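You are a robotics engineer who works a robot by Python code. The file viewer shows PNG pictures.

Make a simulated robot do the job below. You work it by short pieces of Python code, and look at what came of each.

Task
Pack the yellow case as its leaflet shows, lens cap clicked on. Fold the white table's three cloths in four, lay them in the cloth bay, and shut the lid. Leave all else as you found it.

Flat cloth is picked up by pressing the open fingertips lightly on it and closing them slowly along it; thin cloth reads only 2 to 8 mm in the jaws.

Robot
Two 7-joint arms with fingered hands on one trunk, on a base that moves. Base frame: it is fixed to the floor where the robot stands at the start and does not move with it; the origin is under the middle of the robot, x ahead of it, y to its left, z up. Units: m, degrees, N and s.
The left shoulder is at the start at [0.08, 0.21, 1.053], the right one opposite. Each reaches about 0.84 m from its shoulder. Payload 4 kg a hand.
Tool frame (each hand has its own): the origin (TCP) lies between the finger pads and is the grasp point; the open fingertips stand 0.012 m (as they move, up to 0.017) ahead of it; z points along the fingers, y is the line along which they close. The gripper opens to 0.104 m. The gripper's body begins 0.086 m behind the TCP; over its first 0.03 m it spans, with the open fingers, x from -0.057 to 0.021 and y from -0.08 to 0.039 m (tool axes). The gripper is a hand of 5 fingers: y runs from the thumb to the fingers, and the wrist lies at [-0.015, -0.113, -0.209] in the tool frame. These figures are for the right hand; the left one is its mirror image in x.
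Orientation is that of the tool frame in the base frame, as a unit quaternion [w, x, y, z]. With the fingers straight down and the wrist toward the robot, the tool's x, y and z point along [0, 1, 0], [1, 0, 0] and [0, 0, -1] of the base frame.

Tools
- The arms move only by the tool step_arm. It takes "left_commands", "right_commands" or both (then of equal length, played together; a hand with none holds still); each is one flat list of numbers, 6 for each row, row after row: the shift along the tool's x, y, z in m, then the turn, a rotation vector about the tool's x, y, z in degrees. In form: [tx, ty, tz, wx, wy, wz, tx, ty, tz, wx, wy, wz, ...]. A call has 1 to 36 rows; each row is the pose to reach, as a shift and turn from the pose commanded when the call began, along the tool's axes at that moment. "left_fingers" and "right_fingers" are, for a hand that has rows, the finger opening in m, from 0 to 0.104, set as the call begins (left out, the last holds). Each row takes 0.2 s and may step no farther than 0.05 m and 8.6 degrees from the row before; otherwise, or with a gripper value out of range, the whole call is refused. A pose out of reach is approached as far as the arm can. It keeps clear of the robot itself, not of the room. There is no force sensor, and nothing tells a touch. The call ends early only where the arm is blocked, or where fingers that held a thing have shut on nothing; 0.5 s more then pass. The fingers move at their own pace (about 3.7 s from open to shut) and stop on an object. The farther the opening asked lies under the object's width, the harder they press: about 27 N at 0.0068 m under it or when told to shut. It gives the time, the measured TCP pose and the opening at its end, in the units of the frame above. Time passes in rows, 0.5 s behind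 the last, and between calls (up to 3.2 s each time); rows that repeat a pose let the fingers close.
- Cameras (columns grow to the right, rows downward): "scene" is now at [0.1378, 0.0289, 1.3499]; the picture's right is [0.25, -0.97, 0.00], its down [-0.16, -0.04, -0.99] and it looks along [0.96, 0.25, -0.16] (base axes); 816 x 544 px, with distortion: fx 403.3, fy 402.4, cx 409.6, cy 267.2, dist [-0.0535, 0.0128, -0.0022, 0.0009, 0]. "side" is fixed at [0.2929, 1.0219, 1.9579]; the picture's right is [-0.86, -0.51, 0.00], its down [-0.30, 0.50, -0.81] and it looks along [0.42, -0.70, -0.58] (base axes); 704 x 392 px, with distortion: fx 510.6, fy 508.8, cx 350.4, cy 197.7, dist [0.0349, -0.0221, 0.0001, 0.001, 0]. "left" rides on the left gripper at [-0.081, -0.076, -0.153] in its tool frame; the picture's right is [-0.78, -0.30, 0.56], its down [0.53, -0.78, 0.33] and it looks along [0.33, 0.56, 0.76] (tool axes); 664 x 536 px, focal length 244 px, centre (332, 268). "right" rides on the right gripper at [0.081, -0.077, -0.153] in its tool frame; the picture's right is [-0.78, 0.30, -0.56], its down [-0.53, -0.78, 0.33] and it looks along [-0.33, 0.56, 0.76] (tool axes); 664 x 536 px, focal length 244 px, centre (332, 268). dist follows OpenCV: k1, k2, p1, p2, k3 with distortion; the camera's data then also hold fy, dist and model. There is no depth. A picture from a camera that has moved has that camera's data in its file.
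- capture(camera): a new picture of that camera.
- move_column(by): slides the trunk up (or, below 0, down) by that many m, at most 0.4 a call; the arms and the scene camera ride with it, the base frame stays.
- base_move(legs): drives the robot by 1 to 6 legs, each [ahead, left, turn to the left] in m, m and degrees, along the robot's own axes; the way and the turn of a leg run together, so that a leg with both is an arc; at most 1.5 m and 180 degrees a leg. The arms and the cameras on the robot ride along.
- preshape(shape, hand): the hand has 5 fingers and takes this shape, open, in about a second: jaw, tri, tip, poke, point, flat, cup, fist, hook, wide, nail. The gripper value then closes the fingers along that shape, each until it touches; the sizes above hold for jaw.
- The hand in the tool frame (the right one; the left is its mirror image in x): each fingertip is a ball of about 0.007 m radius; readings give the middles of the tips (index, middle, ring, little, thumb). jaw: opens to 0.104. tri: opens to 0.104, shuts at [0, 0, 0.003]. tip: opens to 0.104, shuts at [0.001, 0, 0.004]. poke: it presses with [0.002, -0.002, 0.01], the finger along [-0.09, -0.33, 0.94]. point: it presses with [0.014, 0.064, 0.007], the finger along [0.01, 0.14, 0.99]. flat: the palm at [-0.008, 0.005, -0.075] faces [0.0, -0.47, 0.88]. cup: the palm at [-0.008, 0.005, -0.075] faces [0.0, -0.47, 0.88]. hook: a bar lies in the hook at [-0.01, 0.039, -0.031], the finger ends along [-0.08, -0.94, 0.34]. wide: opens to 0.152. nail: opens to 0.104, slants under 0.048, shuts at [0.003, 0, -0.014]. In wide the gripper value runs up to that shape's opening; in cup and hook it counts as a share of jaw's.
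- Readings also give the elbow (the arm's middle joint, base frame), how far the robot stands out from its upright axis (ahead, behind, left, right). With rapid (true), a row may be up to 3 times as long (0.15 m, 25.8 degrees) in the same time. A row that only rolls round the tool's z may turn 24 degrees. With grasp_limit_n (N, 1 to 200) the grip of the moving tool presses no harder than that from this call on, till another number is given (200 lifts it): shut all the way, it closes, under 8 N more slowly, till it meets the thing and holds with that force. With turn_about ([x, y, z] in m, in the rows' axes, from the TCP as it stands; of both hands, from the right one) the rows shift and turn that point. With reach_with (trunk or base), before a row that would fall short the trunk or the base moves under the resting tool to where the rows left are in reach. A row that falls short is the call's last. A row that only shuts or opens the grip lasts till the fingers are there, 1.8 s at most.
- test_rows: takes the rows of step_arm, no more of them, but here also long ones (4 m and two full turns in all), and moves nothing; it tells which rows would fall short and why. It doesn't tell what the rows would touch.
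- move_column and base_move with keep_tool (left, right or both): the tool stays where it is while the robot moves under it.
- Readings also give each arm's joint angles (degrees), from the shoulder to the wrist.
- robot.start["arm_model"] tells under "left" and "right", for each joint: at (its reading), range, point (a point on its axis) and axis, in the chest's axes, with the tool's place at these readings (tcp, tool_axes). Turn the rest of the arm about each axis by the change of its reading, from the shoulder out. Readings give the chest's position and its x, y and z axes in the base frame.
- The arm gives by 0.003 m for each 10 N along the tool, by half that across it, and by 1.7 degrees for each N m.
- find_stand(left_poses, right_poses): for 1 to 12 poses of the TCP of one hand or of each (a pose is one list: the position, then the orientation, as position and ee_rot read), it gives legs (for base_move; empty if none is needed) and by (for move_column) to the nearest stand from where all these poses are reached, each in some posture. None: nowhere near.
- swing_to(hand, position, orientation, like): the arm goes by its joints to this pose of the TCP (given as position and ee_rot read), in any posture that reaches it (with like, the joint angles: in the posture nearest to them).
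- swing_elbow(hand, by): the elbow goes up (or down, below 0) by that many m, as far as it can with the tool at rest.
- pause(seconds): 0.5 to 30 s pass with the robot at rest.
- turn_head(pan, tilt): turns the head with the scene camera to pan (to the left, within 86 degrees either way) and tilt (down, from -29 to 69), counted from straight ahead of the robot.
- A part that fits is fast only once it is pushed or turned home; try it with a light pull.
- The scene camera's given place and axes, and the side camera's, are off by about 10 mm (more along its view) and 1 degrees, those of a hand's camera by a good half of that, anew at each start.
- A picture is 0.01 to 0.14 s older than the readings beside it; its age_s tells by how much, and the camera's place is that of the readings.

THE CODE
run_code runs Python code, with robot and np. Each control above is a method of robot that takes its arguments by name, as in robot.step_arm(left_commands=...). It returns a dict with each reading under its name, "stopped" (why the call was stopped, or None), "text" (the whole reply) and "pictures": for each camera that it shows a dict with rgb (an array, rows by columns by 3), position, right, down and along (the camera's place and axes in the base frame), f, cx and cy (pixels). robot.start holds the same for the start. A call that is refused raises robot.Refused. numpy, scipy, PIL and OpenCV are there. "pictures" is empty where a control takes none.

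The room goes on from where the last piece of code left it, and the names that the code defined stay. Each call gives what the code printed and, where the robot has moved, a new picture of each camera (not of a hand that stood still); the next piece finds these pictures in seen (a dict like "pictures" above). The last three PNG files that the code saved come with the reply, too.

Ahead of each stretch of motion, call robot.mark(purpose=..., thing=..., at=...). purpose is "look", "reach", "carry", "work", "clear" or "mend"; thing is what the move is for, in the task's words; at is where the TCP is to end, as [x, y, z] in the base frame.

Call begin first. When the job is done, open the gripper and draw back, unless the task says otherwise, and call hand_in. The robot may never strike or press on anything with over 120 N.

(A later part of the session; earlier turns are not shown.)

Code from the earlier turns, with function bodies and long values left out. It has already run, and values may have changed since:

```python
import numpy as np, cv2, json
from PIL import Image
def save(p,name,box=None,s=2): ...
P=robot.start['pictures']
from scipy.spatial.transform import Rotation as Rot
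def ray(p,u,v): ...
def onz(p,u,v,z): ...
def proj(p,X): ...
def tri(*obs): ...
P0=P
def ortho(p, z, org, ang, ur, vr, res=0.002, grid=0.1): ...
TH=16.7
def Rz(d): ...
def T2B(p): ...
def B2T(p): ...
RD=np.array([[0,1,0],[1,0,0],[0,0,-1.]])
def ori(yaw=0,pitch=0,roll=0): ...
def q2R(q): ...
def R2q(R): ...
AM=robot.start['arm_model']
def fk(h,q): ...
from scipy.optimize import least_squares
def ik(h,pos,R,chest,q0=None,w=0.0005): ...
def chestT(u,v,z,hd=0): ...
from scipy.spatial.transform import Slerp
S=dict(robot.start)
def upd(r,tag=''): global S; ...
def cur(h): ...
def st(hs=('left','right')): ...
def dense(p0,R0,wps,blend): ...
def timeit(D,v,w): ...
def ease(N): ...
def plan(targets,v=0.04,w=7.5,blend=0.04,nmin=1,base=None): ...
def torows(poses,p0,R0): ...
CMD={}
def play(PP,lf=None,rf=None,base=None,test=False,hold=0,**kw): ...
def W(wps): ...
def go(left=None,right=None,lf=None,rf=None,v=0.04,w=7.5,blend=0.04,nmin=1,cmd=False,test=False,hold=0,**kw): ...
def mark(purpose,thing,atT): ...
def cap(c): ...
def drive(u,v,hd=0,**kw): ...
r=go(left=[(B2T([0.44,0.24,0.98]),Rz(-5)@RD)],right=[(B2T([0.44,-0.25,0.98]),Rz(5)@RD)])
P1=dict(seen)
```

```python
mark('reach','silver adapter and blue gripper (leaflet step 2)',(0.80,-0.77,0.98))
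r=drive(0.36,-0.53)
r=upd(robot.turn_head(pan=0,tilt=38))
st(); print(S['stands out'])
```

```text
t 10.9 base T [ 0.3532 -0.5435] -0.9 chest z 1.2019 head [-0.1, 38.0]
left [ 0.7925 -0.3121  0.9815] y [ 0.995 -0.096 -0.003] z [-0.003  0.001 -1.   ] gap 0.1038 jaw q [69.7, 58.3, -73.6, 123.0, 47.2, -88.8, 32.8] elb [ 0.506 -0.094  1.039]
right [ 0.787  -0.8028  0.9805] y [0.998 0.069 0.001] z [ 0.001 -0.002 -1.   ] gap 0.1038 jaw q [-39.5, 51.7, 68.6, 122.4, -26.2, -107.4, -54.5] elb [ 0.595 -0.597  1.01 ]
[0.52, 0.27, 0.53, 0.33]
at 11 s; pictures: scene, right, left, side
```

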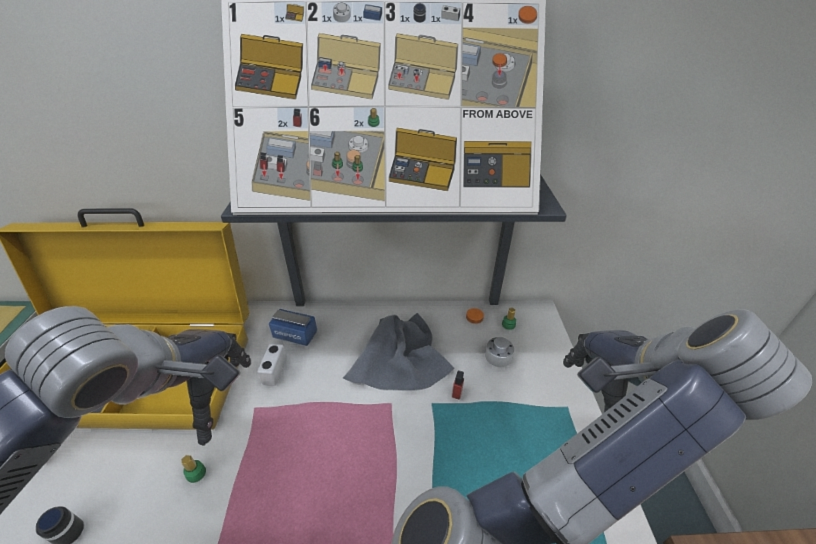

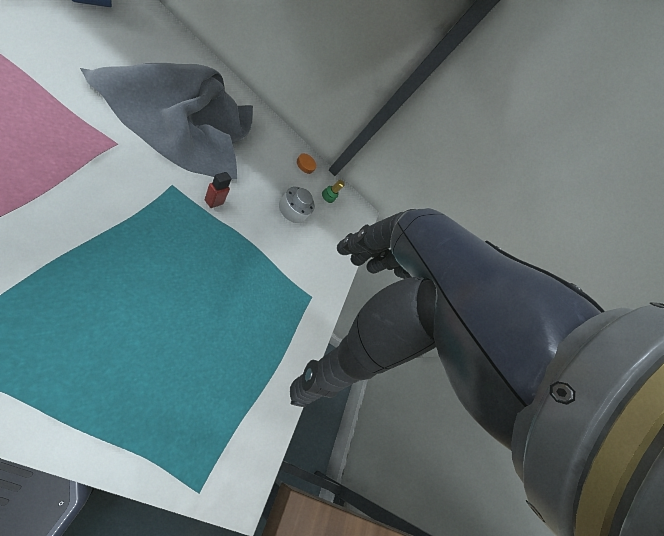

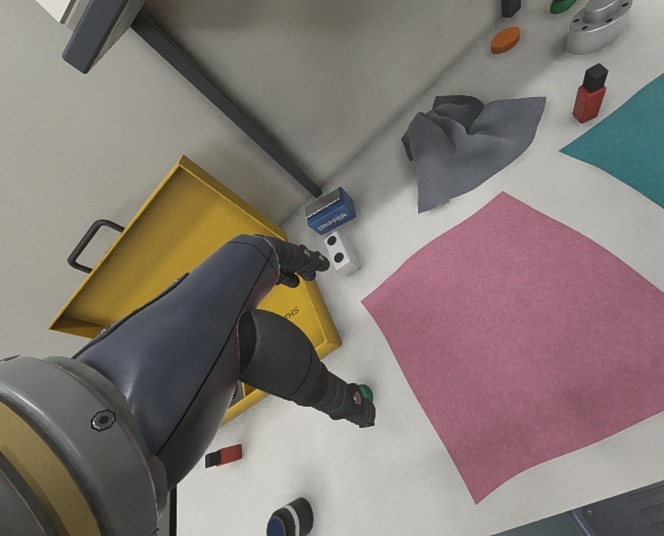

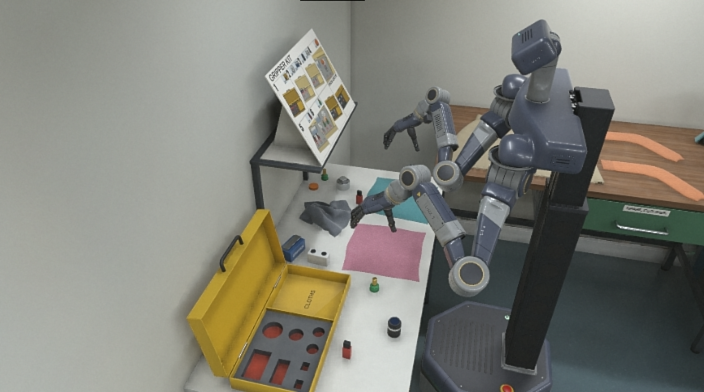

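```python
def capn(c,n=4):
    ps=[cap(c) for _ in range(n)]; p=dict(ps[-1]); p['rgb']=np.mean([q['rgb'].astype(float) for q in ps],0).round().astype('u1'); return p
SN={}
def snap(tag,cams=('scene','left','right'),n=3):
    d={c:capn(c,n) for c in cams}; d['S']=dict(S); SN[tag]=d; return d
SN['p0']=dict(P0,S=dict(robot.start)); SN['p1']=dict(P1)
P2=snap('p2',('scene','left','right','side'),6)
save(P2['scene'],'a.png',(300,0,545,110),6)
save(P2['scene'],'b.png',(225,103,390,213),8)
save(P2['scene'],'c.png',(380,103,545,213),8)
```

```text
at 11 s; pictures: a.png, b.png, c.png
```

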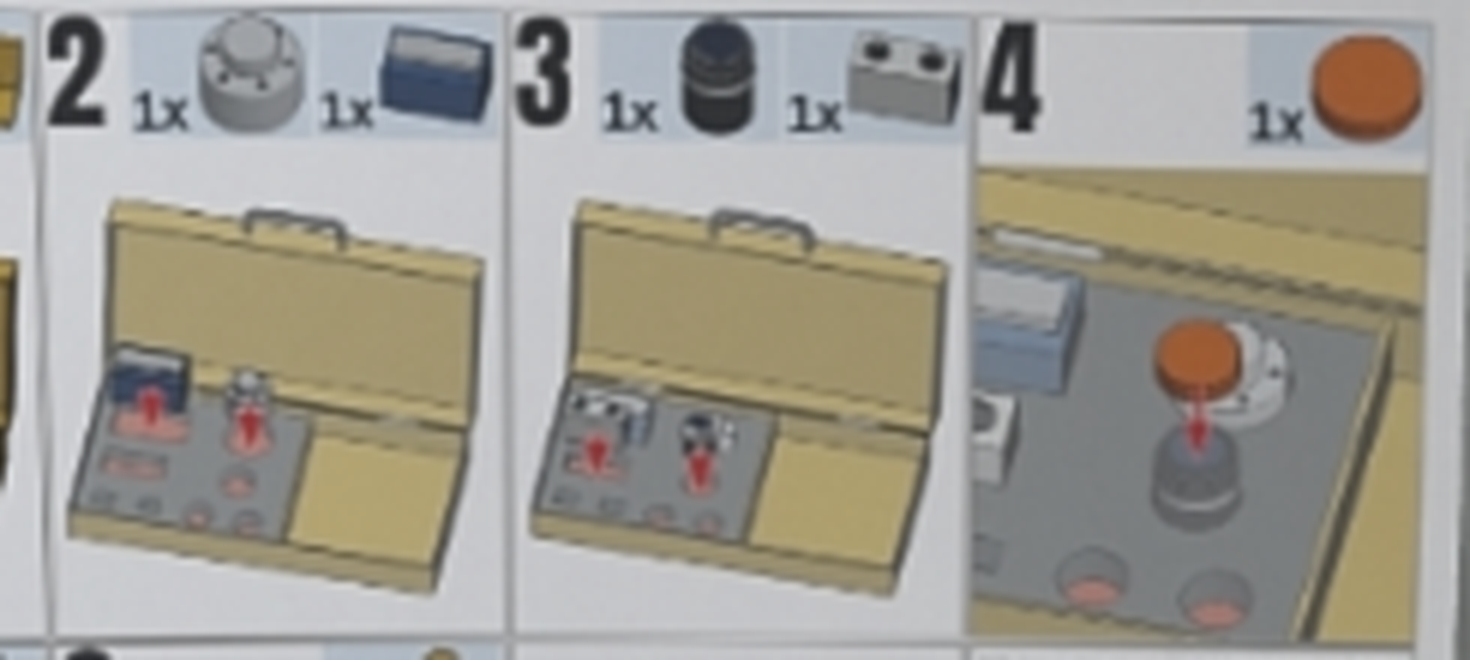

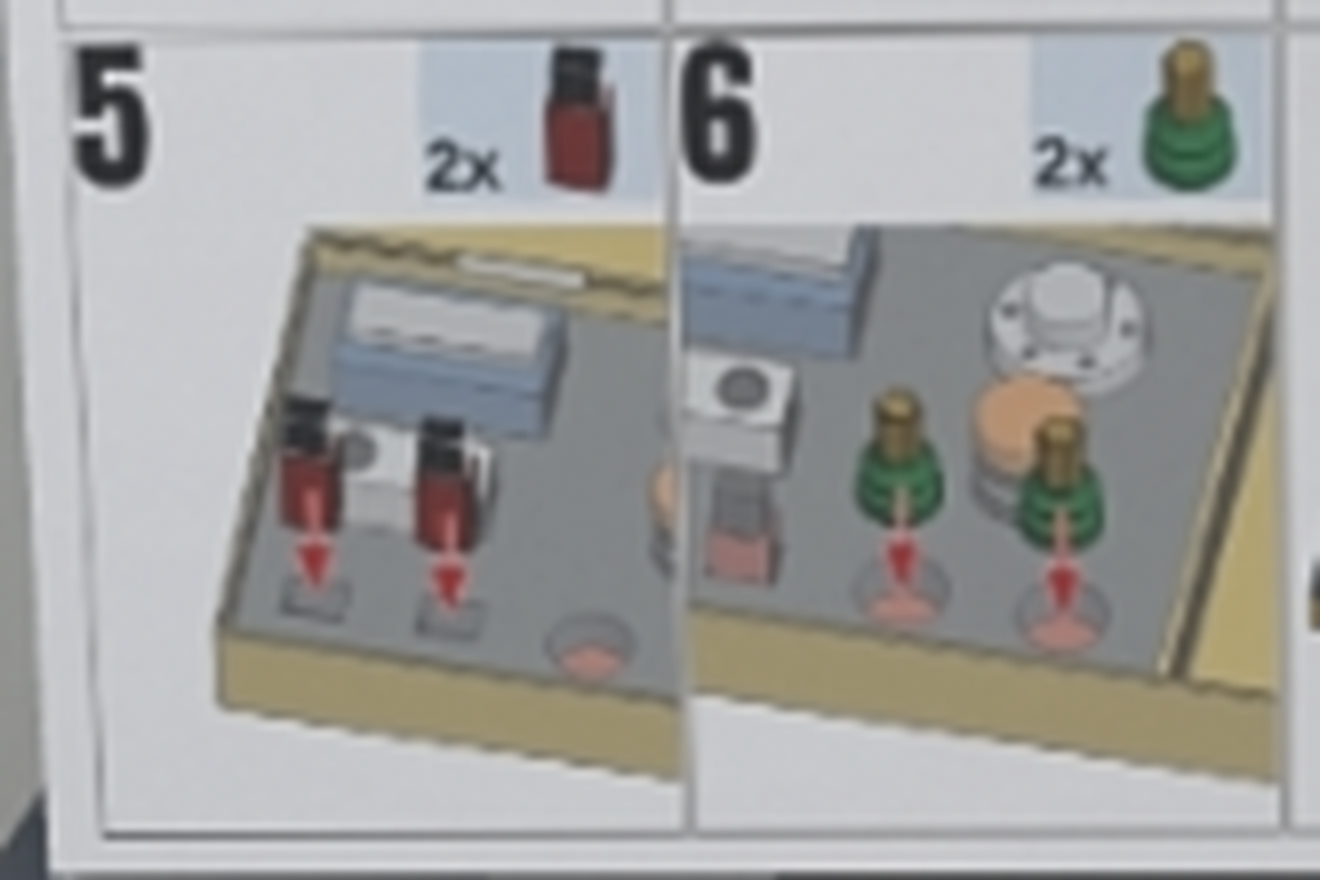

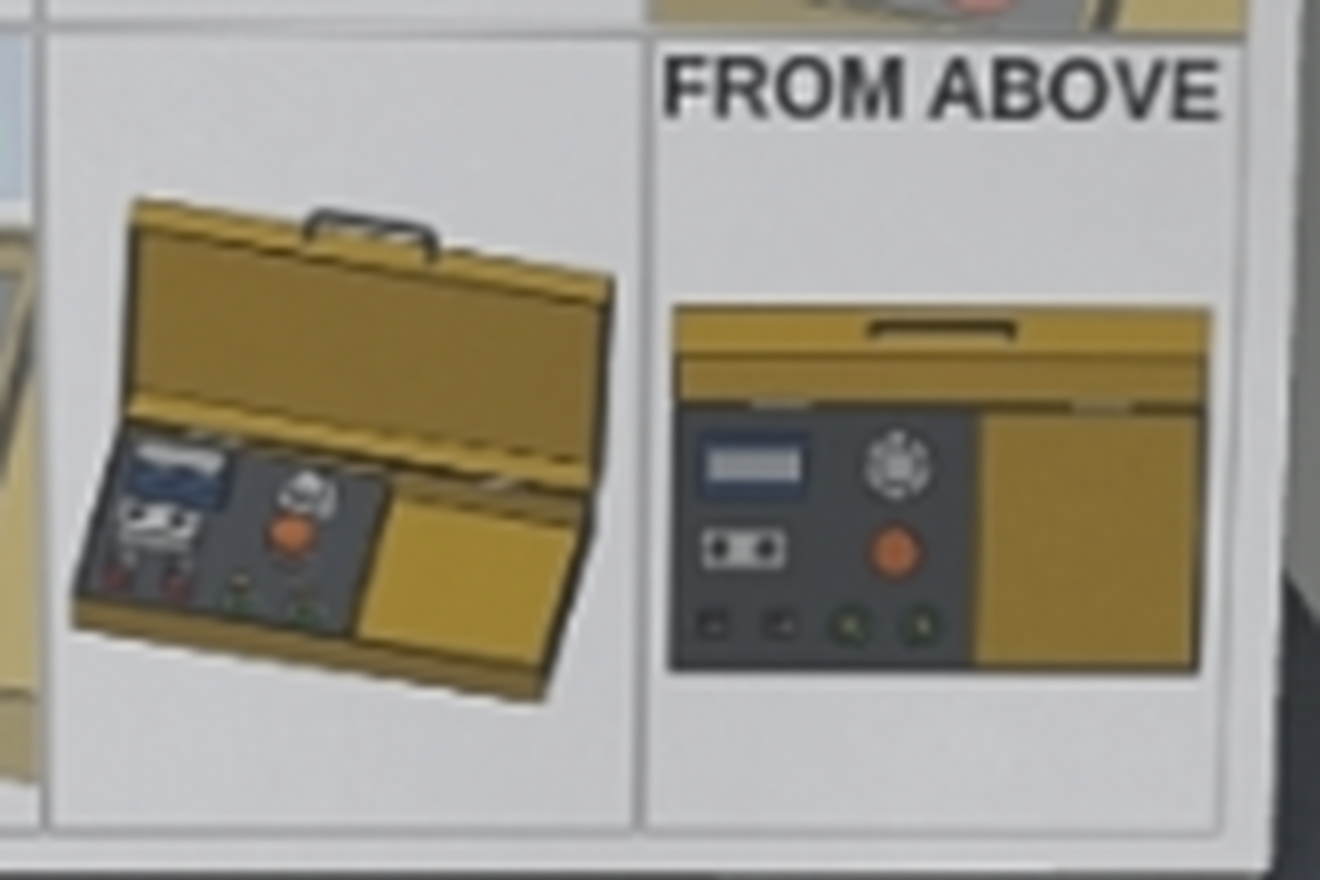

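```python
from skimage import measure
```

```text
Traceback (most recent call last):
  File "code9", line 2, in <module>
    from skimage import measure
ModuleNotFoundError: No module named 'skimage'
at 11 s; pictures: none, as the robot has not moved
```

```python
def crop(p,box,s=6,pts=None,lines=None,ticks=10):
    im=p['rgb'] if isinstance(p,dict) else p
    x0,y0,x1,y1=[int(round(b)) for b in box]
    M=np.array([[s,0,(-x0+0.5)*s-0.5],[0,s,(-y0+0.5)*s-0.5]],float)
    o=cv2.warpAffine(im,M,(int((x1-x0)*s),int((y1-y0)*s)),flags=cv2.INTER_CUBIC)
    f=lambda q:(int(round((q[0]*s+M[0,2])*16)),int(round((q[1]*s+M[1,2])*16)))
    if ticks:
        for x in range(-(-x0//ticks)*ticks,x1,ticks):
            X=int(x*s+M[0,2]); cv2.line(o,(X,0),(X,6),(255,255,0),1); cv2.putText(o,str(x),(X-10,17),0,0.35,(255,255,0),1)
        for y in range(-(-y0//ticks)*ticks,y1,ticks):
            Y=int(y*s+M[1,2]); cv2.line(o,(0,Y),(6,Y),(255,255,0),1); cv2.putText(o,str(y),(8,Y+4),0,0.35,(255,255,0),1)
    for q in (pts if pts is not None else []): cv2.circle(o,f(q),32,(255,0,255),-1,cv2.LINE_AA,4)
    for L in (lines or []):
        cv2.polylines(o,[np.array([f(q) for q in L],np.int32)],False,(0,255,0),1,cv2.LINE_AA,4)
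    return o
def mont(ims,name,wmax=1500):
    rows=[[]];w=0
    for im in ims:
        if w+im.shape[1]>wmax and rows[-1]: rows.append([]);w=0
        rows[-1].append(im);w+=im.shape[1]+4
    H=sum(max(i.shape[0] for i in r)+4 for r in rows); Wd=max(sum(i.shape[1]+4 for i in r) for r in rows)
    o=np.zeros((H,Wd,3),'u1');y=0
    for r in rows:
        x=0
        for i in r: o[y:y+i.shape[0],x:x+i.shape[1]]=i; x+=i.shape[1]+4
        y+=max(i.shape[0] for i in r)+4
    Image.fromarray(o).save(name)
mont([crop(P2['scene'],(245,300,330,390),8),crop(P2['left'],(295,180,380,280),8)],'a.png')
mont([crop(P2['scene'],(440,300,530,405),7),crop(P2['right'],(195,140,355,230),5),crop(P2['left'],(480,0,640,130),4)],'b.png')
```

```text
at 11 s; pictures: a.png, b.png
```

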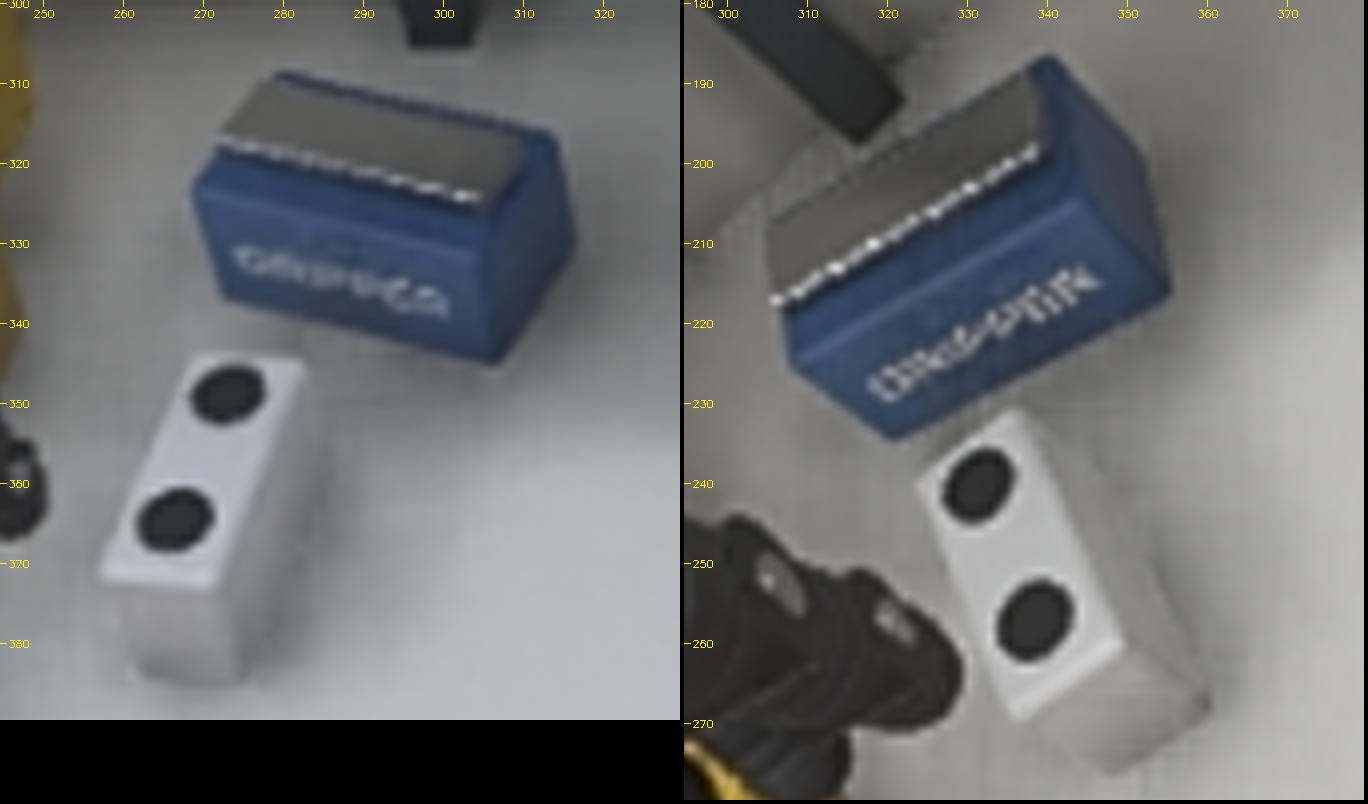

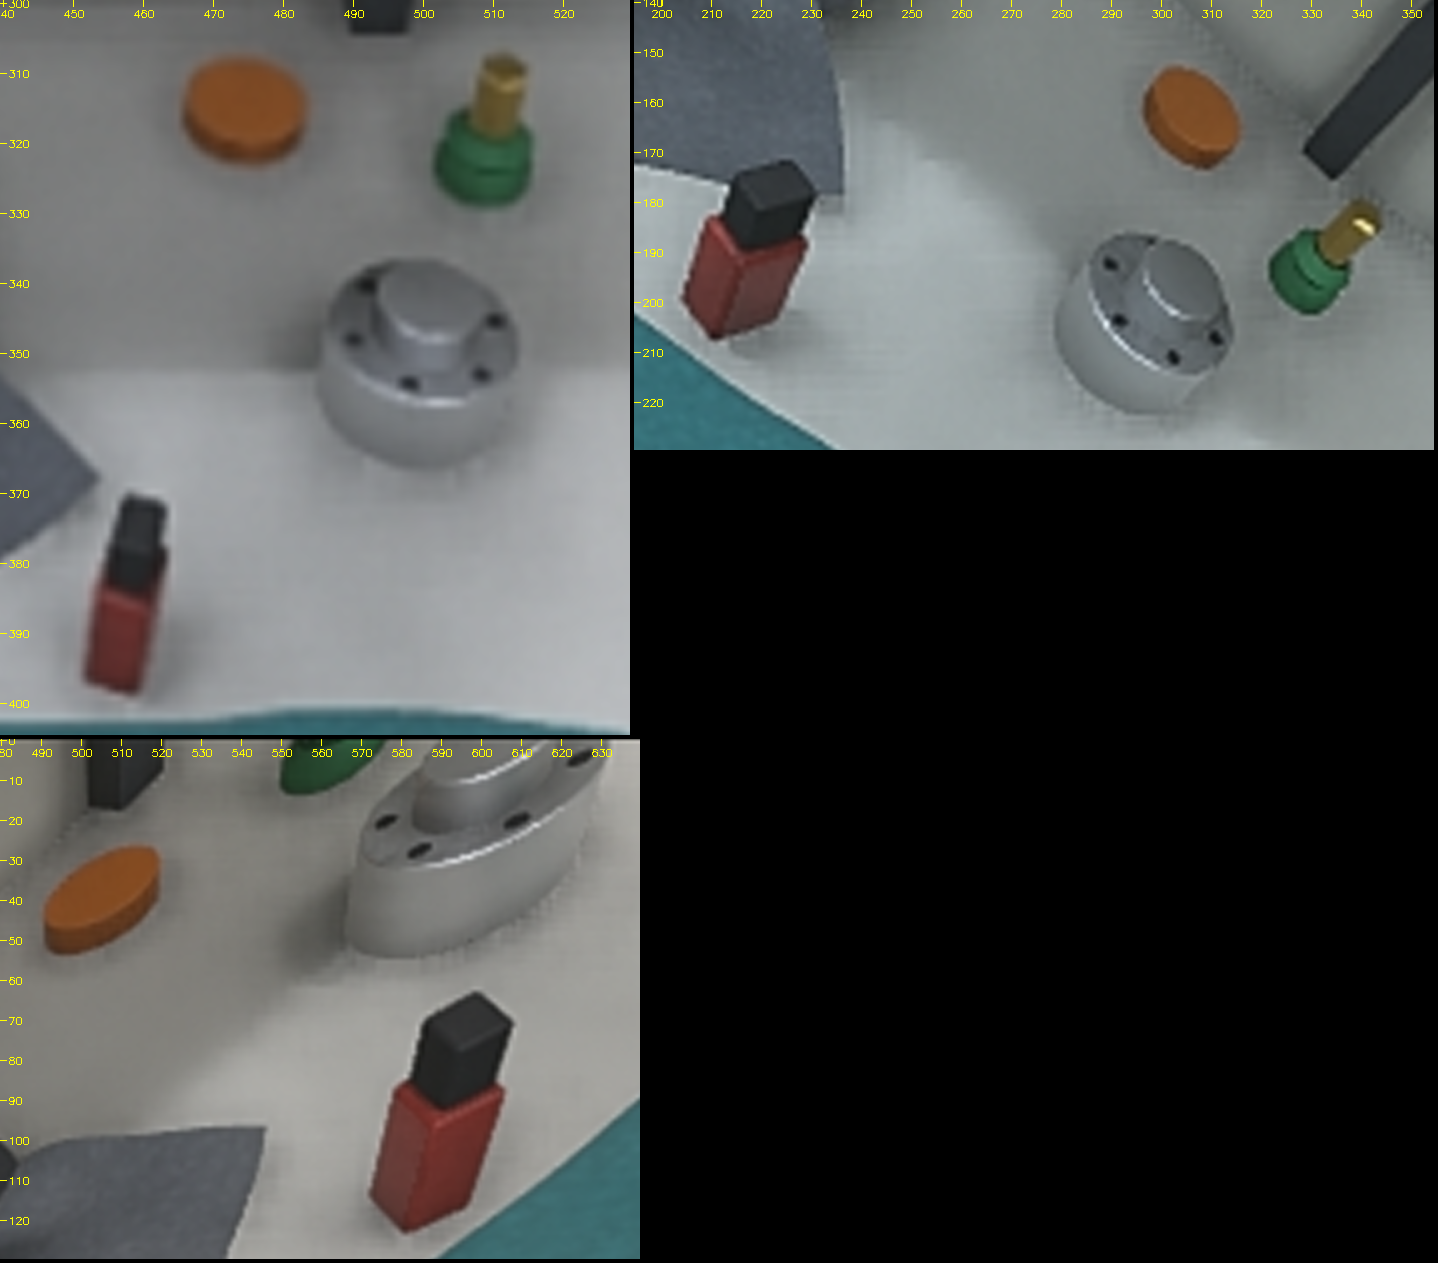

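```python
def patch(p,u,v,r,s=8):
    M=np.array([[s,0,(-u+r)*s],[0,s,(-v+r)*s]],float)
    return cv2.warpAffine(p['rgb'].astype('f4'),M,(2*r*s+1,2*r*s+1),flags=cv2.INTER_CUBIC,borderMode=cv2.BORDER_REPLICATE)
def chroma(a,kind):
    R,G,B=a[...,0],a[...,1],a[...,2]
    return {'pink':R-G,'teal':G-R,'orange':R-B,'dark':-(R+G+B)/3,'yellow':(R+G)/2-B,'green':G-R,'red':R-G,'white':(R+G+B)/3,'blue':B-R}[kind]
def blob(p,u,v,kind,r):
    s=8;c=chroma(patch(p,u,v,r),kind); n=r*s
    w=c[n-2*s:n+2*s+1,n-2*s:n+2*s+1]; iy,ix=np.unravel_index(np.argmax(w),w.shape); hi=np.percentile(w,90)
    lo=np.median(np.r_[c[0],c[-1],c[:,0],c[:,-1]]) if kind!='dark' else np.percentile(c,35)
    m=(c>(hi+lo)/2-(0.12*(hi-lo) if kind=='orange' else 0)).astype('u1'); _,lab=cv2.connectedComponents(m); ys,xs=np.nonzero(lab==lab[iy+n-2*s,ix+n-2*s])
    return np.array([xs.mean()/s+u-r,ys.mean()/s+v-r])
def corner(p,u,v,kind,r=12,L=(1.5,7)):
    s=8;c=chroma(patch(p,u,v,r),kind); hi,lo=np.percentile(c,93),np.percentile(c,25)
    m=(c>(hi+lo)/2).astype('u1'); cs,_=cv2.findContours(m,cv2.RETR_EXTERNAL,cv2.CHAIN_APPROX_NONE); C=max(cs,key=len)[:,0,:]/s
    n=len(C);k=4*s; a=np.roll(C,k,0)-C;b=np.roll(C,-k,0)-C
    cosv=(a*b).sum(1)/np.linalg.norm(a,axis=1)/np.linalg.norm(b,axis=1); cosv[np.linalg.norm(C-r,axis=1)>r*0.55]=-2
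    i=np.argmax(cosv); A=[];B=[]
    for sg in (1,-1):
        Q=C[(i+sg*np.arange(0,int(L[1]*s*1.2)))%n]; d=np.linalg.norm(Q-C[i],axis=1); Q=Q[(d>L[0])&(d<L[1])&(np.abs(Q-r).max(1)<r-0.3)]
        mu=Q.mean(0); nn=np.linalg.svd(Q-mu)[2][1]; A.append(nn);B.append(nn@mu)
    return np.linalg.solve(A,B)+[u-r,v-r]
OBS=[]
def add(name,tag,cam,uv,w=1): 
    global OBS; OBS=[o for o in OBS if o[:3]!=(name,tag,cam)]; OBS.append((name,tag,cam,np.array(uv,float),w))
def ac(name,kind,*L):
    for tag,cam,u,v in L: add(name,tag,cam,corner(SN[tag][cam],u,v,kind))
def ab(name,kind,r,*L):
    for tag,cam,u,v in L: add(name,tag,cam,blob(SN[tag][cam],u,v,kind,r))
ac('pkFL','pink',('p0','scene',518,461),('p0','right',272,208),('p0','left',476,84),('p2','side',342,269.5),('p1','scene',514,520),('p1','right',288,84),('p1','left',387,83),('p2','scene',254,408),('p2','left',362,301))
ac('pkNL','pink',('p0','right',254,300),('p0','left',600,98),('p2','side',419,281),('p1','right',259,159),('p1','left',502,89),('p2','left',478,504))
ac('pkFR','pink',('p2','side',357,224),('p1','scene',619,513),('p1','right',370,145),('p2','scene',391,404),('p2','left',503,192),('p2','right',118,144))
ac('pkNR','pink',('p0','right',345,318),('p2','side',425,233),('p1','right',366,219))
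ac('tlFL','teal',('p2','side',362,211),('p1','scene',650,510),('p1','right',390,163),('p2','scene',432,404),('p2','left',559,151),('p2','right',172,185))
ac('tlFR','teal',('p1','scene',752,508),('p2','scene',568,407),('p2','right',312,297))
ac('tlNR','teal',('p1','side',437,187),('p2','right',199,493))
ab('cap','orange',12,('p0','right',388,206.5),('p2','side',313.5,186),('p1','scene',638,449),('p1','right',414,137),('p2','scene',474.5,315.5),('p2','right',306,163))
ab('cap','orange',20,('p2','left',505,40))
ab('dotF','dark',6,('p2','scene',273,349),('p2','left',331.3,240.3))
ab('dotN','dark',6,('p2','scene',266.5,364.6),('p2','left',338.4,257.2))
for nm,a,b,c in (('h1',(490,348),(289.8,192.4),(584.5,27.5)),('h2',(498,354.3),(291.6,203.5),(609,20)),('h3',(508.4,353),(302.5,211),(624.5,4.5))):
    add(nm,'p2','scene',a);add(nm,'p2','right',b);add(nm,'p2','left',c,0.6)
add('h4','p2','scene',(510.3,345.4));add('h4','p2','right',(311,207.2))
CAL={c:np.zeros(6) for c in ('scene','left','right','side')}
def cc(p,cam,cal=None):
    d=(cal or CAL)[cam]; R=np.stack([p['right'],p['down'],p['along']],1); U,_,Vt=np.linalg.svd(R); R=U@Vt
    R2=R@Rot.from_rotvec(d[3:]).as_matrix(); q=dict(p); q['position']=p['position']+R@d[:3]; q['right'],q['down'],q['along']=R2.T; return q
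def C(tag,cam): return cc(SN[tag][cam],cam)
def pj(p,X):
    D=np.atleast_2d(X)-p['position']; z=D@p['along']; x=D@p['right']/z; y=D@p['down']/z
    if p.get('dist') is not None:
        k1,k2,p1,p2,k3=p['dist']; r2=x*x+y*y; g=1+k1*r2+k2*r2*r2+k3*r2**3
        x,y=x*g+2*p1*x*y+p2*(r2+2*x*x), y*g+p1*(r2+2*y*y)+2*p2*x*y
    return np.stack([x*p['f']+p['cx'],y*p.get('fy',p['f'])+p['cy']],1)
LM={}
def ba(verbose=True):
    names=sorted({o[0] for o in OBS}); cams=list(CAL)
    X0=[tri(*[(C(o[1],o[2]),*o[3]) for o in OBS if o[0]==n])[0] for n in names]
    sig={c:np.r_[[0.007 if c in('scene','side') else 0.004]*3,[np.radians(0.7 if c in('scene','side') else 0.4)]*3] for c in cams}
    keys=sorted({o[1:3] for o in OBS})
    def f(x):
        cal={c:x[6*i:6*i+6] for i,c in enumerate(cams)}; X=x[24:].reshape(-1,3)
        V={k:cc(SN[k[0]][k[1]],k[1],cal) for k in keys}
        r=[(pj(V[o[1:3]],X[names.index(o[0])])[0]-o[3])*o[4]/0.4 for o in OBS]
        return np.r_[np.concatenate(r),np.concatenate([cal[c]/sig[c] for c in cams])]
    s=least_squares(f,np.r_[np.concatenate([CAL[c] for c in cams]),np.ravel(X0)],loss='soft_l1',f_scale=1.5,x_scale=0.01)
    sd=np.sqrt(np.diag(np.linalg.inv(s.jac.T@s.jac)))
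    for i,c in enumerate(cams):
        CAL[c]=s.x[6*i:6*i+6]; print(c,(CAL[c][:3]*1000).round(1),np.degrees(CAL[c][3:]).round(2),'sd',(sd[6*i:6*i+3]*1000).round(1),np.degrees(sd[6*i+3:6*i+6]).round(2))
    r=s.fun[:2*len(OBS)].reshape(-1,2)*0.4; print('rms',np.sqrt((r**2).mean()))
    for i,n in enumerate(names):
        LM[n]=s.x[24+3*i:27+3*i]
        if verbose: print(n,B2T(LM[n]))
    for o,e in zip(OBS,r):
        if np.linalg.norm(e)>1.0: print('  big',o[:3],e.round(1))
ba()
```

```text
scene [ 1.1  5.1 -2.7] [ 0.02  0.64 -0.19] sd [3.1 3.3 2.5] [0.2  0.13 0.07]
left [-2.  -6.3  1.1] [ 0.41 -0.2  -0.46] sd [2.5 2.6 2.2] [0.11 0.11 0.07]
right [-2.4  5.3  0.9] [-0.04  0.52 -0.38] sd [2.7 2.7 2. ] [0.13 0.13 0.1 ]
side [-7.1 -9.9 -4.9] [-0.18  0.56  0.47] sd [7.7 9.  6.1] [0.28 0.23 0.33]
rms 0.7960901997732467
cap [ 1.116  -0.7128  0.8057]
dotF [ 0.991  -0.3006  0.8418]
dotN [ 0.9529 -0.2973  0.842 ]
h1 [ 1.0003 -0.724   0.8292]
h2 [ 0.9837 -0.7369  0.8294]
h3 [ 0.9872 -0.758   0.8288]
h4 [ 1.0058 -0.7658  0.8299]
pkFL [ 0.8891 -0.2812  0.8002]
pkFR [ 0.8979 -0.529   0.8001]
pkNL [ 0.6376 -0.287   0.8002]
pkNR [ 0.6466 -0.5364  0.7999]
tlFL [ 0.8958 -0.6016  0.8009]
tlFR [ 0.884  -0.8505  0.7986]
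tlNR [ 0.631  -0.8348  0.7998]
  big ('pkFL', 'p2', 'side') [-5.7 -5.4]
  big ('tlFL', 'p2', 'side') [-2.8 -0.2]
at 11 s; pictures: none, as the robot has not moved
```

```python
OBS=[o for o in OBS if o[:3] not in (('pkFL','p2','side'),('tlFL','p2','side'))]
ba(False)
def tips(Sx,h):
    return np.array(Sx[h+'_position'])+np.array(Sx[h+'_fingertips'])@q2R(Sx[h+'_ee_rot']).T
def sph(p,X,r):
    d=X-p['position']; L=np.linalg.norm(d); d=d/L; a=np.cross(d,[0.3,0.2,1]);a/=np.linalg.norm(a);b=np.cross(d,a)
    t=np.linspace(0,2*np.pi,40); return pj(p,X+r*(np.outer(np.cos(t),a)+np.outer(np.sin(t),b)))
def bright(p,g=0.6):
    q=dict(p); q['rgb']=(255*(p['rgb']/255.)**g).astype('u1'); return q
ims=[]
for cam,h in (('left','left'),('right','right'),('scene','left'),('scene','right')):
    p=C('p2',cam); T_=tips(P2['S'],h)
    for i in (0,4):
        c=pj(p,T_[i])[0]; ims.append(crop(bright(p),(c[0]-22,c[1]-22,c[0]+22,c[1]+22),8,lines=[sph(p,x,0.007) for x in T_]))
mont(ims,'a.png')
```

```text
scene [ 1.5  5.  -2.6] [ 0.04  0.65 -0.19] sd [3.  3.3 2.4] [0.2  0.13 0.07]
left [-1.9 -7.   0.5] [ 0.39 -0.21 -0.46] sd [2.5 2.5 2.1] [0.11 0.11 0.07]
right [-1.7  5.4  0.8] [-0.03  0.53 -0.38] sd [2.7 2.7 2. ] [0.13 0.13 0.1 ]
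side [-5.3 -1.9 -0.7] [0.03 0.54 0.11] sd [6.7 6.4 5.3] [0.2  0.2  0.26]
rms 0.12664020135311646
at 11 s; pictures: a.png
```

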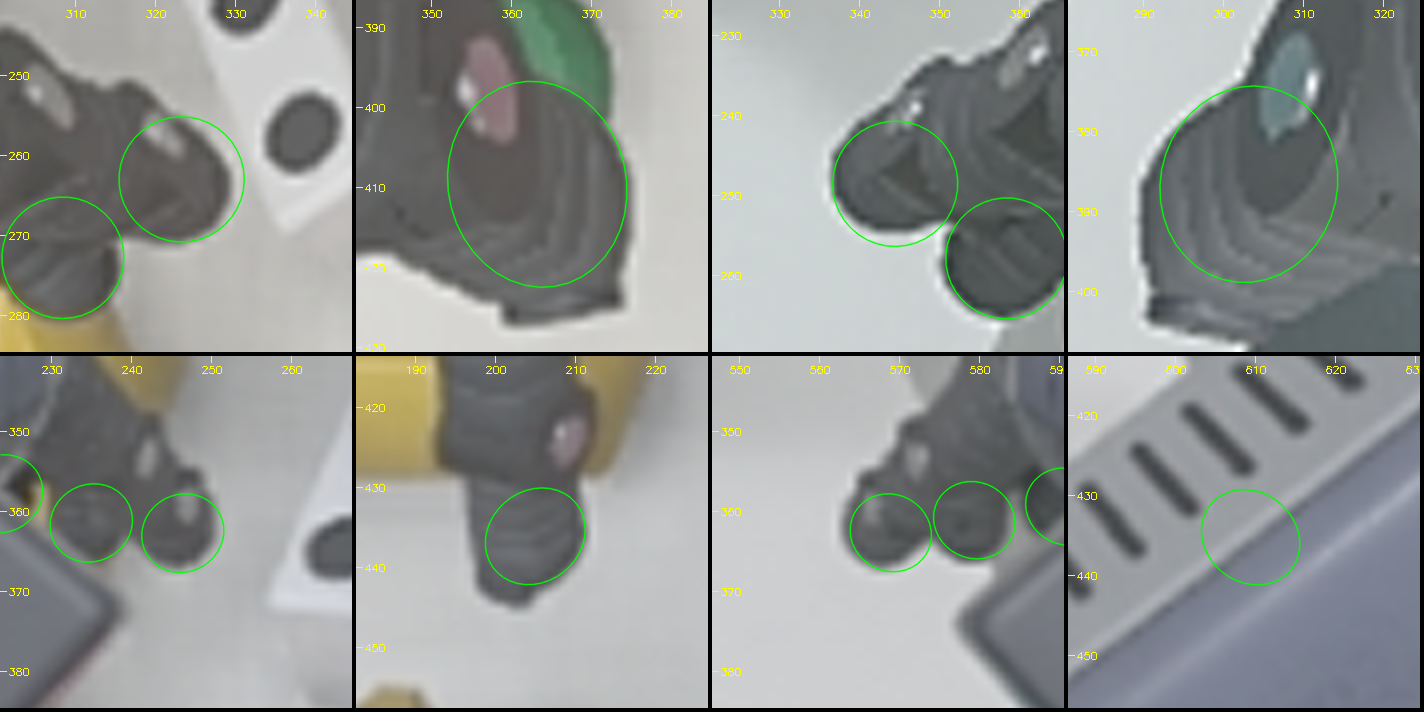

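```python
FIX=[('p2','left','left',0,(322.2,263.5)),('p2','left','left',1,(307.8,272.8)),('p2','right','right',0,(343.8,247.3)),('p2','right','right',1,(357.6,258)),
     ('p2','scene','left',0,(245.7,362.2)),('p2','scene','left',1,(235,361)),('p2','scene','right',0,(568.2,362)),('p2','scene','right',1,(579,361))]
def ba(verbose=True):
    names=sorted({o[0] for o in OBS if sum(q[0]==o[0] for q in OBS)>1}); cams=list(CAL); O=[o for o in OBS if o[0] in names]
    X0=[tri(*[(C(o[1],o[2]),*o[3]) for o in O if o[0]==n])[0] for n in names]
    sig={c:np.r_[[0.007 if c in('scene','side') else 0.004]*3,[np.radians(0.7 if c in('scene','side') else 0.4)]*3] for c in cams}
    keys=sorted({o[1:3] for o in O}|{o[:2] for o in FIX}); FX=[tips(SN[o[0]]['S'],o[2])[o[3]] for o in FIX]
    idx=[names.index(o[0]) for o in O]
    def f(x):
        cal={c:x[6*i:6*i+6] for i,c in enumerate(cams)}; X=x[24:].reshape(-1,3)
        V={k:cc(SN[k[0]][k[1]],k[1],cal) for k in keys}
        r=[(pj(V[o[1:3]],X[i])[0]-o[3])*o[4]/0.35 for o,i in zip(O,idx)]+[(pj(V[o[:2]],X_)[0]-o[4])/0.7 for o,X_ in zip(FIX,FX)]
        return np.r_[np.concatenate(r),np.concatenate([cal[c]/sig[c] for c in cams])]
    s=least_squares(f,np.r_[np.concatenate([CAL[c] for c in cams]),np.ravel(X0)],loss='soft_l1',f_scale=1.5,x_scale=0.01,max_nfev=25)
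    sd=np.sqrt(np.diag(np.linalg.inv(s.jac.T@s.jac)))
    for i,c in enumerate(cams):
        CAL[c]=s.x[6*i:6*i+6]; print(c,(CAL[c][:3]*1000).round(1),np.degrees(CAL[c][3:]).round(2),'sd',(sd[6*i:6*i+3]*1000).round(1),np.degrees(sd[6*i+3:6*i+6]).round(2))
    r=s.fun[:2*len(O)].reshape(-1,2)*0.35; print('rms',np.sqrt((r**2).mean()),'tips',(s.fun[2*len(O):-24]*0.7).round(1))
    for i,n in enumerate(names):
        LM[n]=s.x[24+3*i:27+3*i]
        if verbose: print(n,B2T(LM[n]))
    for o,e in zip(O,r):
        if np.linalg.norm(e)>0.9: print('  big',o[:3],e.round(1))
ba()
# ---- edge model fitting ----
from scipy.ndimage import map_coordinates, gaussian_filter
def curves(prims,cl):
    """all edge samples (fixed layout) in the local frame: points, tangents, visible"""
    Pn=[];Tn=[];Vn=[]
    for pr in prims:
        k=pr[0]
        if k in('box','rect'):
            _,cx,cy,z0,z1,lx,ly=pr[:7]; c=np.array([cx,cy,(z0+z1)/2]); hh=np.array([lx,ly,z1-z0])/2; t=np.linspace(-0.8,0.8,9)
            for a in range(3):
                b,d=(a+1)%3,(a+2)%3
                for sb in(-1,1):
                    for sd in(-1,1):
                        if k=='rect' and (a==2 or (sb if b==2 else sd)<0): continue
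                        X=np.tile(c,(9,1));X[:,a]+=t*hh[a];X[:,b]+=sb*hh[b];X[:,d]+=sd*hh[d]
                        vis=k=='rect' or (sb*(cl[b]-c[b])>hh[b]) or (sd*(cl[d]-c[d])>hh[d])
                        Pn.append(X);Tn.append(np.tile(np.eye(3)[a],(9,1)));Vn.append(np.full(9,vis))
        elif k in('cyl','circ'):
            _,cx,cy,z0,z1,r=pr[:6]; t=np.linspace(0,2*np.pi,36,endpoint=False); n=np.stack([np.cos(t),np.sin(t),0*t],1); tg=np.stack([-np.sin(t),np.cos(t),0*t],1)
            for z,sg in ((z1,1),(z0,-1))[:2 if k=='cyl' else 1]:
                X=np.array([cx,cy,z])+r*n; Pn.append(X);Tn.append(tg);Vn.append((sg*(cl[2]-z)>0)|(((cl-X)*n).sum(1)>0))
            if k=='cyl':
                d=cl[:2]-[cx,cy];L=np.linalg.norm(d);a0=np.arctan2(d[1],d[0]);da=np.arccos(min(1,r/L))
                for a in(a0+da,a0-da):
                    zz=z0+(z1-z0)*np.linspace(0.15,0.85,6); Pn.append(np.stack([cx+r*np.cos(a)+0*zz,cy+r*np.sin(a)+0*zz,zz],1));Tn.append(np.tile([0,0,1.],(6,1)));Vn.append(np.full(6,L>r))
    return np.concatenate(Pn),np.concatenate(Tn),np.concatenate(Vn)
def occl(prims,cl,X):
    o=np.zeros(len(X),bool); d=cl-X; d/=np.linalg.norm(d,axis=1)[:,None]
    for s in np.arange(0.001,0.12,0.001):
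        Y=X+d*s
        for pr in prims:
            e=0.0003
            if pr[0]=='box': o|=(abs(Y[:,0]-pr[1])<pr[5]/2-e)&(abs(Y[:,1]-pr[2])<pr[6]/2-e)&(Y[:,2]>pr[3]+e)&(Y[:,2]<pr[4]-e)
            if pr[0]=='cyl': o|=(np.hypot(Y[:,0]-pr[1],Y[:,1]-pr[2])<pr[5]-e)&(Y[:,2]>pr[3]+e)&(Y[:,2]<pr[4]-e)
    return o
def poseT(q,view=None):
    return Rz(TH)@Rot.from_euler('xyz',[q.get('rx',0),q.get('ry',0),q.get('yaw',0)],degrees=True).as_matrix(),T2B([q['u'],q['v'],q['z']])
ANG=('yaw','rx','ry')
def fit(model,q,free,views,rs=(3,2,1.5,1.2),pose=poseT,skip=None,gmin=3.0,quiet=False):
    q=dict(q); Vs=[C(*v) for v in views]; ims=[gaussian_filter(v['rgb'].astype(float),(0.5,0.5,0)) for v in Vs]
    sc=np.array([1. if k in ANG else 0.001 for k in free])
    def pts(q,i):
        R,t=pose(q,views[i]); cl=R.T@(Vs[i]['position']-t); X,Tg,vis=curves(model(q),cl); return X,Tg,vis,R,t,cl
    for r in rs:
        M=[]
        for i,p in enumerate(Vs):
            X,Tg,vis,R,t,cl=pts(q,i); vis=vis&~occl(model(q),cl,X)
            a=pj(p,X@R.T+t); b=pj(p,(X+Tg*1e-4)@R.T+t); tg=b-a; tg/=np.linalg.norm(tg,axis=1)[:,None]+1e-12; n=np.stack([-tg[:,1],tg[:,0]],1)
            vis&=(a[:,0]>3)&(a[:,1]>3)&(a[:,0]<p['rgb'].shape[1]-4)&(a[:,1]<p['rgb'].shape[0]-4)
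            if skip and views[i] in skip: vis&=~skip[views[i]](a,X)
            ss=np.arange(-r-0.5,r+0.51,0.1); Q=a[:,None,:]+ss[None,:,None]*n[:,None,:]
            pr=np.stack([np.mean([map_coordinates(ims[i][...,c],[Q[...,1]+o*tg[:,1:2],Q[...,0]+o*tg[:,0:1]],order=3 if False else 1,mode='nearest') for o in(-0.7,0,0.7)],0) for c in range(3)],-1)
            g=np.linalg.norm(pr[:,10:]-pr[:,:-10],axis=-1); sm=ss[5:-5]; j=np.argmax(g*np.exp(-0.5*(sm/(1.3*r))**2),1)
            ar=np.arange(len(j)); gm=g[ar,j]; ok=vis&(gm>gmin*1.7)&(j>0)&(j<len(sm)-1)
            wv=np.clip(g-0.7*gm[:,None],0,None)*(abs(sm[None,:]-sm[j][:,None])<0.9); off=(wv*sm).sum(1)/(wv.sum(1)+1e-9)
            M.append((ok,a+n*off[:,None],n,np.clip(gm/30,0.3,1),vis))
        x0=np.array([q[k] for k in free])
        def f(x):
            qq=dict(q,**dict(zip(free,x0+x*sc))); out=[]
            for i,p in enumerate(Vs):
                X,_,_,R,t,_=pts(qq,i); ok,m,n,w,_=M[i]; out.append((((pj(p,X@R.T+t)-m)*n).sum(1)*w)[ok])
            return np.r_[np.concatenate(out),x*0.05]
        s=least_squares(f,np.zeros(len(free)),loss='cauchy',f_scale=0.4,max_nfev=20); q.update(zip(free,(x0+s.x*sc).tolist()))
    if not quiet: print({k:round(v,2 if k in ANG else 4) for k,v in q.items()},'n',[int(m[0].sum()) for m in M],'mad',np.median(abs(s.fun[:-len(free)])).round(2))
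    return q
def show(model,q,views,pose=poseT,size=460,g=0.8,pad=8):
    out=[]
    for v in views:
        p=C(*v);R,t=pose(q,v);cl=R.T@(p['position']-t);X,Tg,vis=curves(model(q),cl);vis=vis&~occl(model(q),cl,X);a=pj(p,X@R.T+t)[vis]
        lo,hi=a.min(0)-pad,a.max(0)+pad; s=size/max(hi-lo); im=crop(bright(p,g),(*lo,*hi),s,ticks=10 if s>4 else 20)
        x0,y0=np.round(lo)
        for b in a: cv2.circle(im,(int(((b[0]-x0+0.5)*s-0.5)*16),int(((b[1]-y0+0.5)*s-0.5)*16)),20,(0,255,0),-1,cv2.LINE_AA,4)
        out.append(im)
    return out
ZT=0.799
mBlue=lambda q:[('box',0,0,0,q['h'],q['a'],q['b']),('box',0,0,q['h'],q['h2'],q['a2'],q['b2'])]
mCam=lambda q:[('box',0,0,0,q['h'],q['a'],q['b']),('circ',0,q['d'],0,q['h']+0.0005,q['r']),('circ',0,-q['d'],0,q['h']+0.0005,q['r'])]
mSil=lambda q:[('cyl',0,0,0,q['h'],q['r']),('cyl',0,0,q['h'],q['h2'],q['r2'])]
print([B2T(tri((C('p2','scene'),*a),(C('p2','left'),*b))[0]) for a,b in (((268.5,323),(307.5,224.5)),((305,330),(343.5,204)),((314,316),(340,186)),((306.5,345),(355.5,216)),((272,317.5),(305.5,217)),((304.5,324.5),(339,198.5)))])
```

```text
scene [ 2.   5.7 -3.1] [ 0.08  0.66 -0.19] sd [1.1 1.4 1.1] [0.12 0.08 0.05]
left [-1.2 -7.2  0. ] [ 0.39 -0.22 -0.46] sd [0.6 0.6 1.1] [0.08 0.1  0.05]
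right [-1.2  5.9  0.8] [-0.04  0.54 -0.39] sd [0.6 0.6 1.1] [0.09 0.1  0.08]
side [-6.3 -2.3 -0.9] [0.03 0.59 0.08] sd [6.7 6.4 4.9] [0.19 0.2  0.24]
rms 0.12240611201932555 tips [ 0.3 -0.3 -0.1  0.2  0.   0.5  0.1 -0.8  0.3  0.2 -0.4  0.1  0.1  0.3 -0.3 -0.2]
cap [ 1.1157 -0.714   0.8063]
dotF [ 0.9919 -0.3015  0.8413]
dotN [ 0.954 -0.298  0.841]
h1 [ 1.0001 -0.7253  0.8297]
h2 [ 0.9835 -0.7382  0.8299]
h3 [ 0.9871 -0.7593  0.8293]
h4 [ 1.0057 -0.7671  0.8304]
pkFL [ 0.8892 -0.2826  0.8006]
pkFR [ 0.8977 -0.5303  0.8005]
pkNL [ 0.6372 -0.2883  0.8006]
pkNR [ 0.6454 -0.537   0.8013]
tlFL [ 0.8958 -0.603   0.8014]
tlFR [ 0.884  -0.8518  0.7989]
tlNR [ 0.6312 -0.8357  0.8017]
[array([ 1.0563, -0.2775,  0.8467]), array([ 1.0514, -0.3512,  0.8303]), array([ 1.0826, -0.366 ,  0.8403]), array([ 1.032 , -0.354 ,  0.8063]), array([ 1.0603, -0.2857,  0.8589]), array([ 1.0527, -0.3522,  0.8456])]
at 11 s; pictures: none, as the robot has not moved
```

```python
ZT=0.7995
a,b,c=[B2T(onz(C('p2','scene'),*x,ZT)) for x in ((272.3,337),(306.8,345.3),(316.7,330))]; print(a,b,c,np.linalg.norm(a-b),np.linalg.norm(c-b))
ctr=(a+c)/2; yaw=np.degrees(np.arctan2(*(a-b)[[1,0]]))-90
vB=[('p2','scene'),('p2','left'),('p2','side'),('p1','scene'),('p0','right')]
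qB=dict(u=ctr[0],v=ctr[1],z=ZT,yaw=yaw,a=0.043,b=0.084,h=0.045,a2=0.022,b2=0.072,h2=0.054)
qB=fit(mBlue,qB,['u','v','yaw','a','b','h','a2','b2','h2'],vB,rs=(2.5,2,1.5,1.2,1))
vC=[('p2','scene'),('p2','left'),('p2','side'),('p1','scene')]
qC=dict(u=0.973,v=-0.2998,z=ZT,yaw=-95,a=0.026,b=0.068,h=0.041,d=0.019,r=0.009)
qC=fit(mCam,qC,['u','v','yaw','a','b','h','d','r'],vC,rs=(2,1.5,1.2,1))
vS=[('p2','scene'),('p2','left'),('p2','right'),('p2','side')]
qS=dict(u=1.003,v=-0.746,z=ZT,r=0.028,h=0.030,r2=0.014,h2=0.044)
qS=fit(mSil,qS,['u','v','r','h','r2','h2'],vS,rs=(2,1.5,1.2,1))
mont(show(mBlue,qB,vB[:3])+show(mCam,qC,vC[:3])+show(mSil,qS,vS[:3]),'a.png')
```

```text
[ 1.0604 -0.2749  0.7995] [ 1.0371 -0.3527  0.7995] [ 1.0805 -0.3666  0.7995] 0.08121249260553667 0.04554907354604059
{'u': 1.0705, 'v': -0.3209, 'z': 0.7995, 'yaw': -17.17, 'a': 0.0448, 'b': 0.0832, 'h': 0.0437, 'a2': 0.0263, 'b2': 0.0821, 'h2': 0.0506} n [126, 131, 142, 112, 120] mad 0.17
{'u': 0.9719, 'v': -0.3004, 'z': 0.7995, 'yaw': -95.03, 'a': 0.0277, 'b': 0.0669, 'h': 0.0423, 'd': 0.019, 'r': 0.0088} n [136, 137, 138, 141] mad 0.17
{'u': 1.0033, 'v': -0.7463, 'z': 0.7995, 'r': 0.0264, 'h': 0.0305, 'r2': 0.0153, 'h2': 0.0432} n [116, 82, 113, 103] mad 0.18
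at 11 s; pictures: a.png
```

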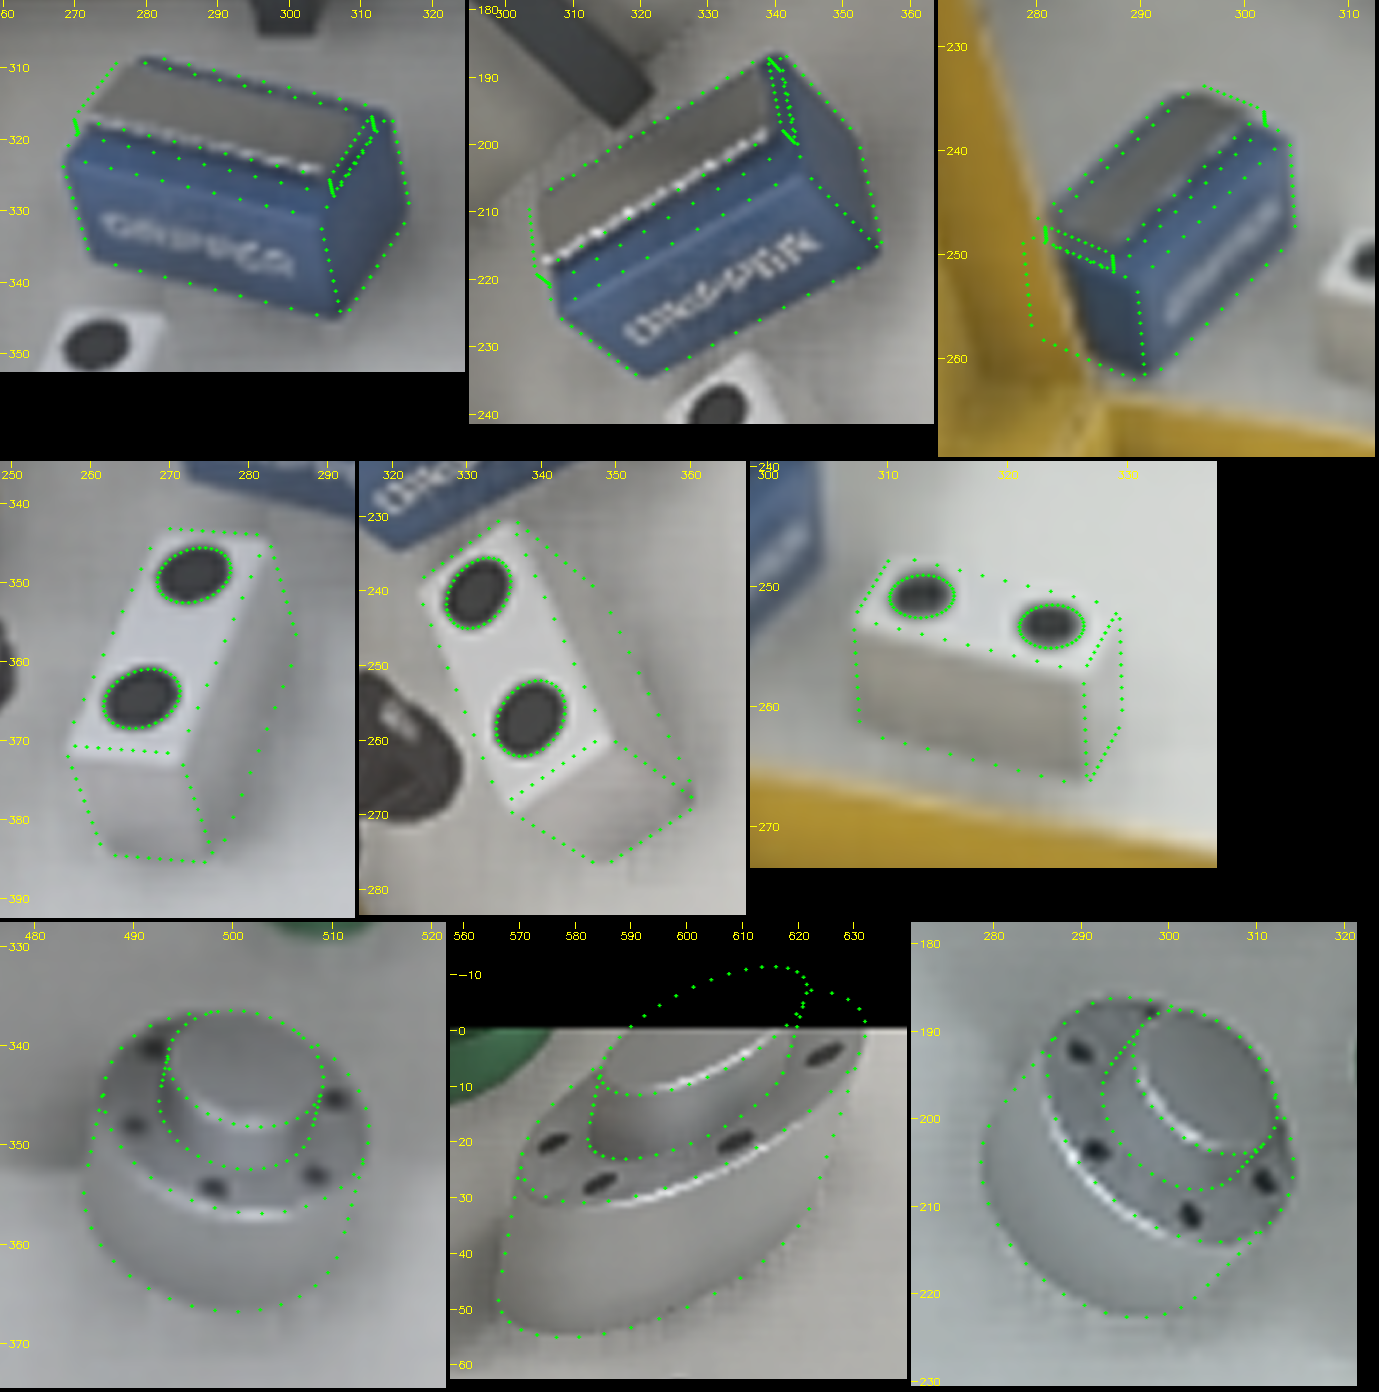

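```python
ims=[]
for v in (('p0','right'),('p0','left'),('p2','side'),('p1','scene')):
    ims.append(ortho(C(*v),0.828,(0,0),TH,(0.83,1.10),(-0.04,0.24),0.0004,0.05))
mont(ims,'a.png')
```

```text
at 11 s; pictures: a.png
```

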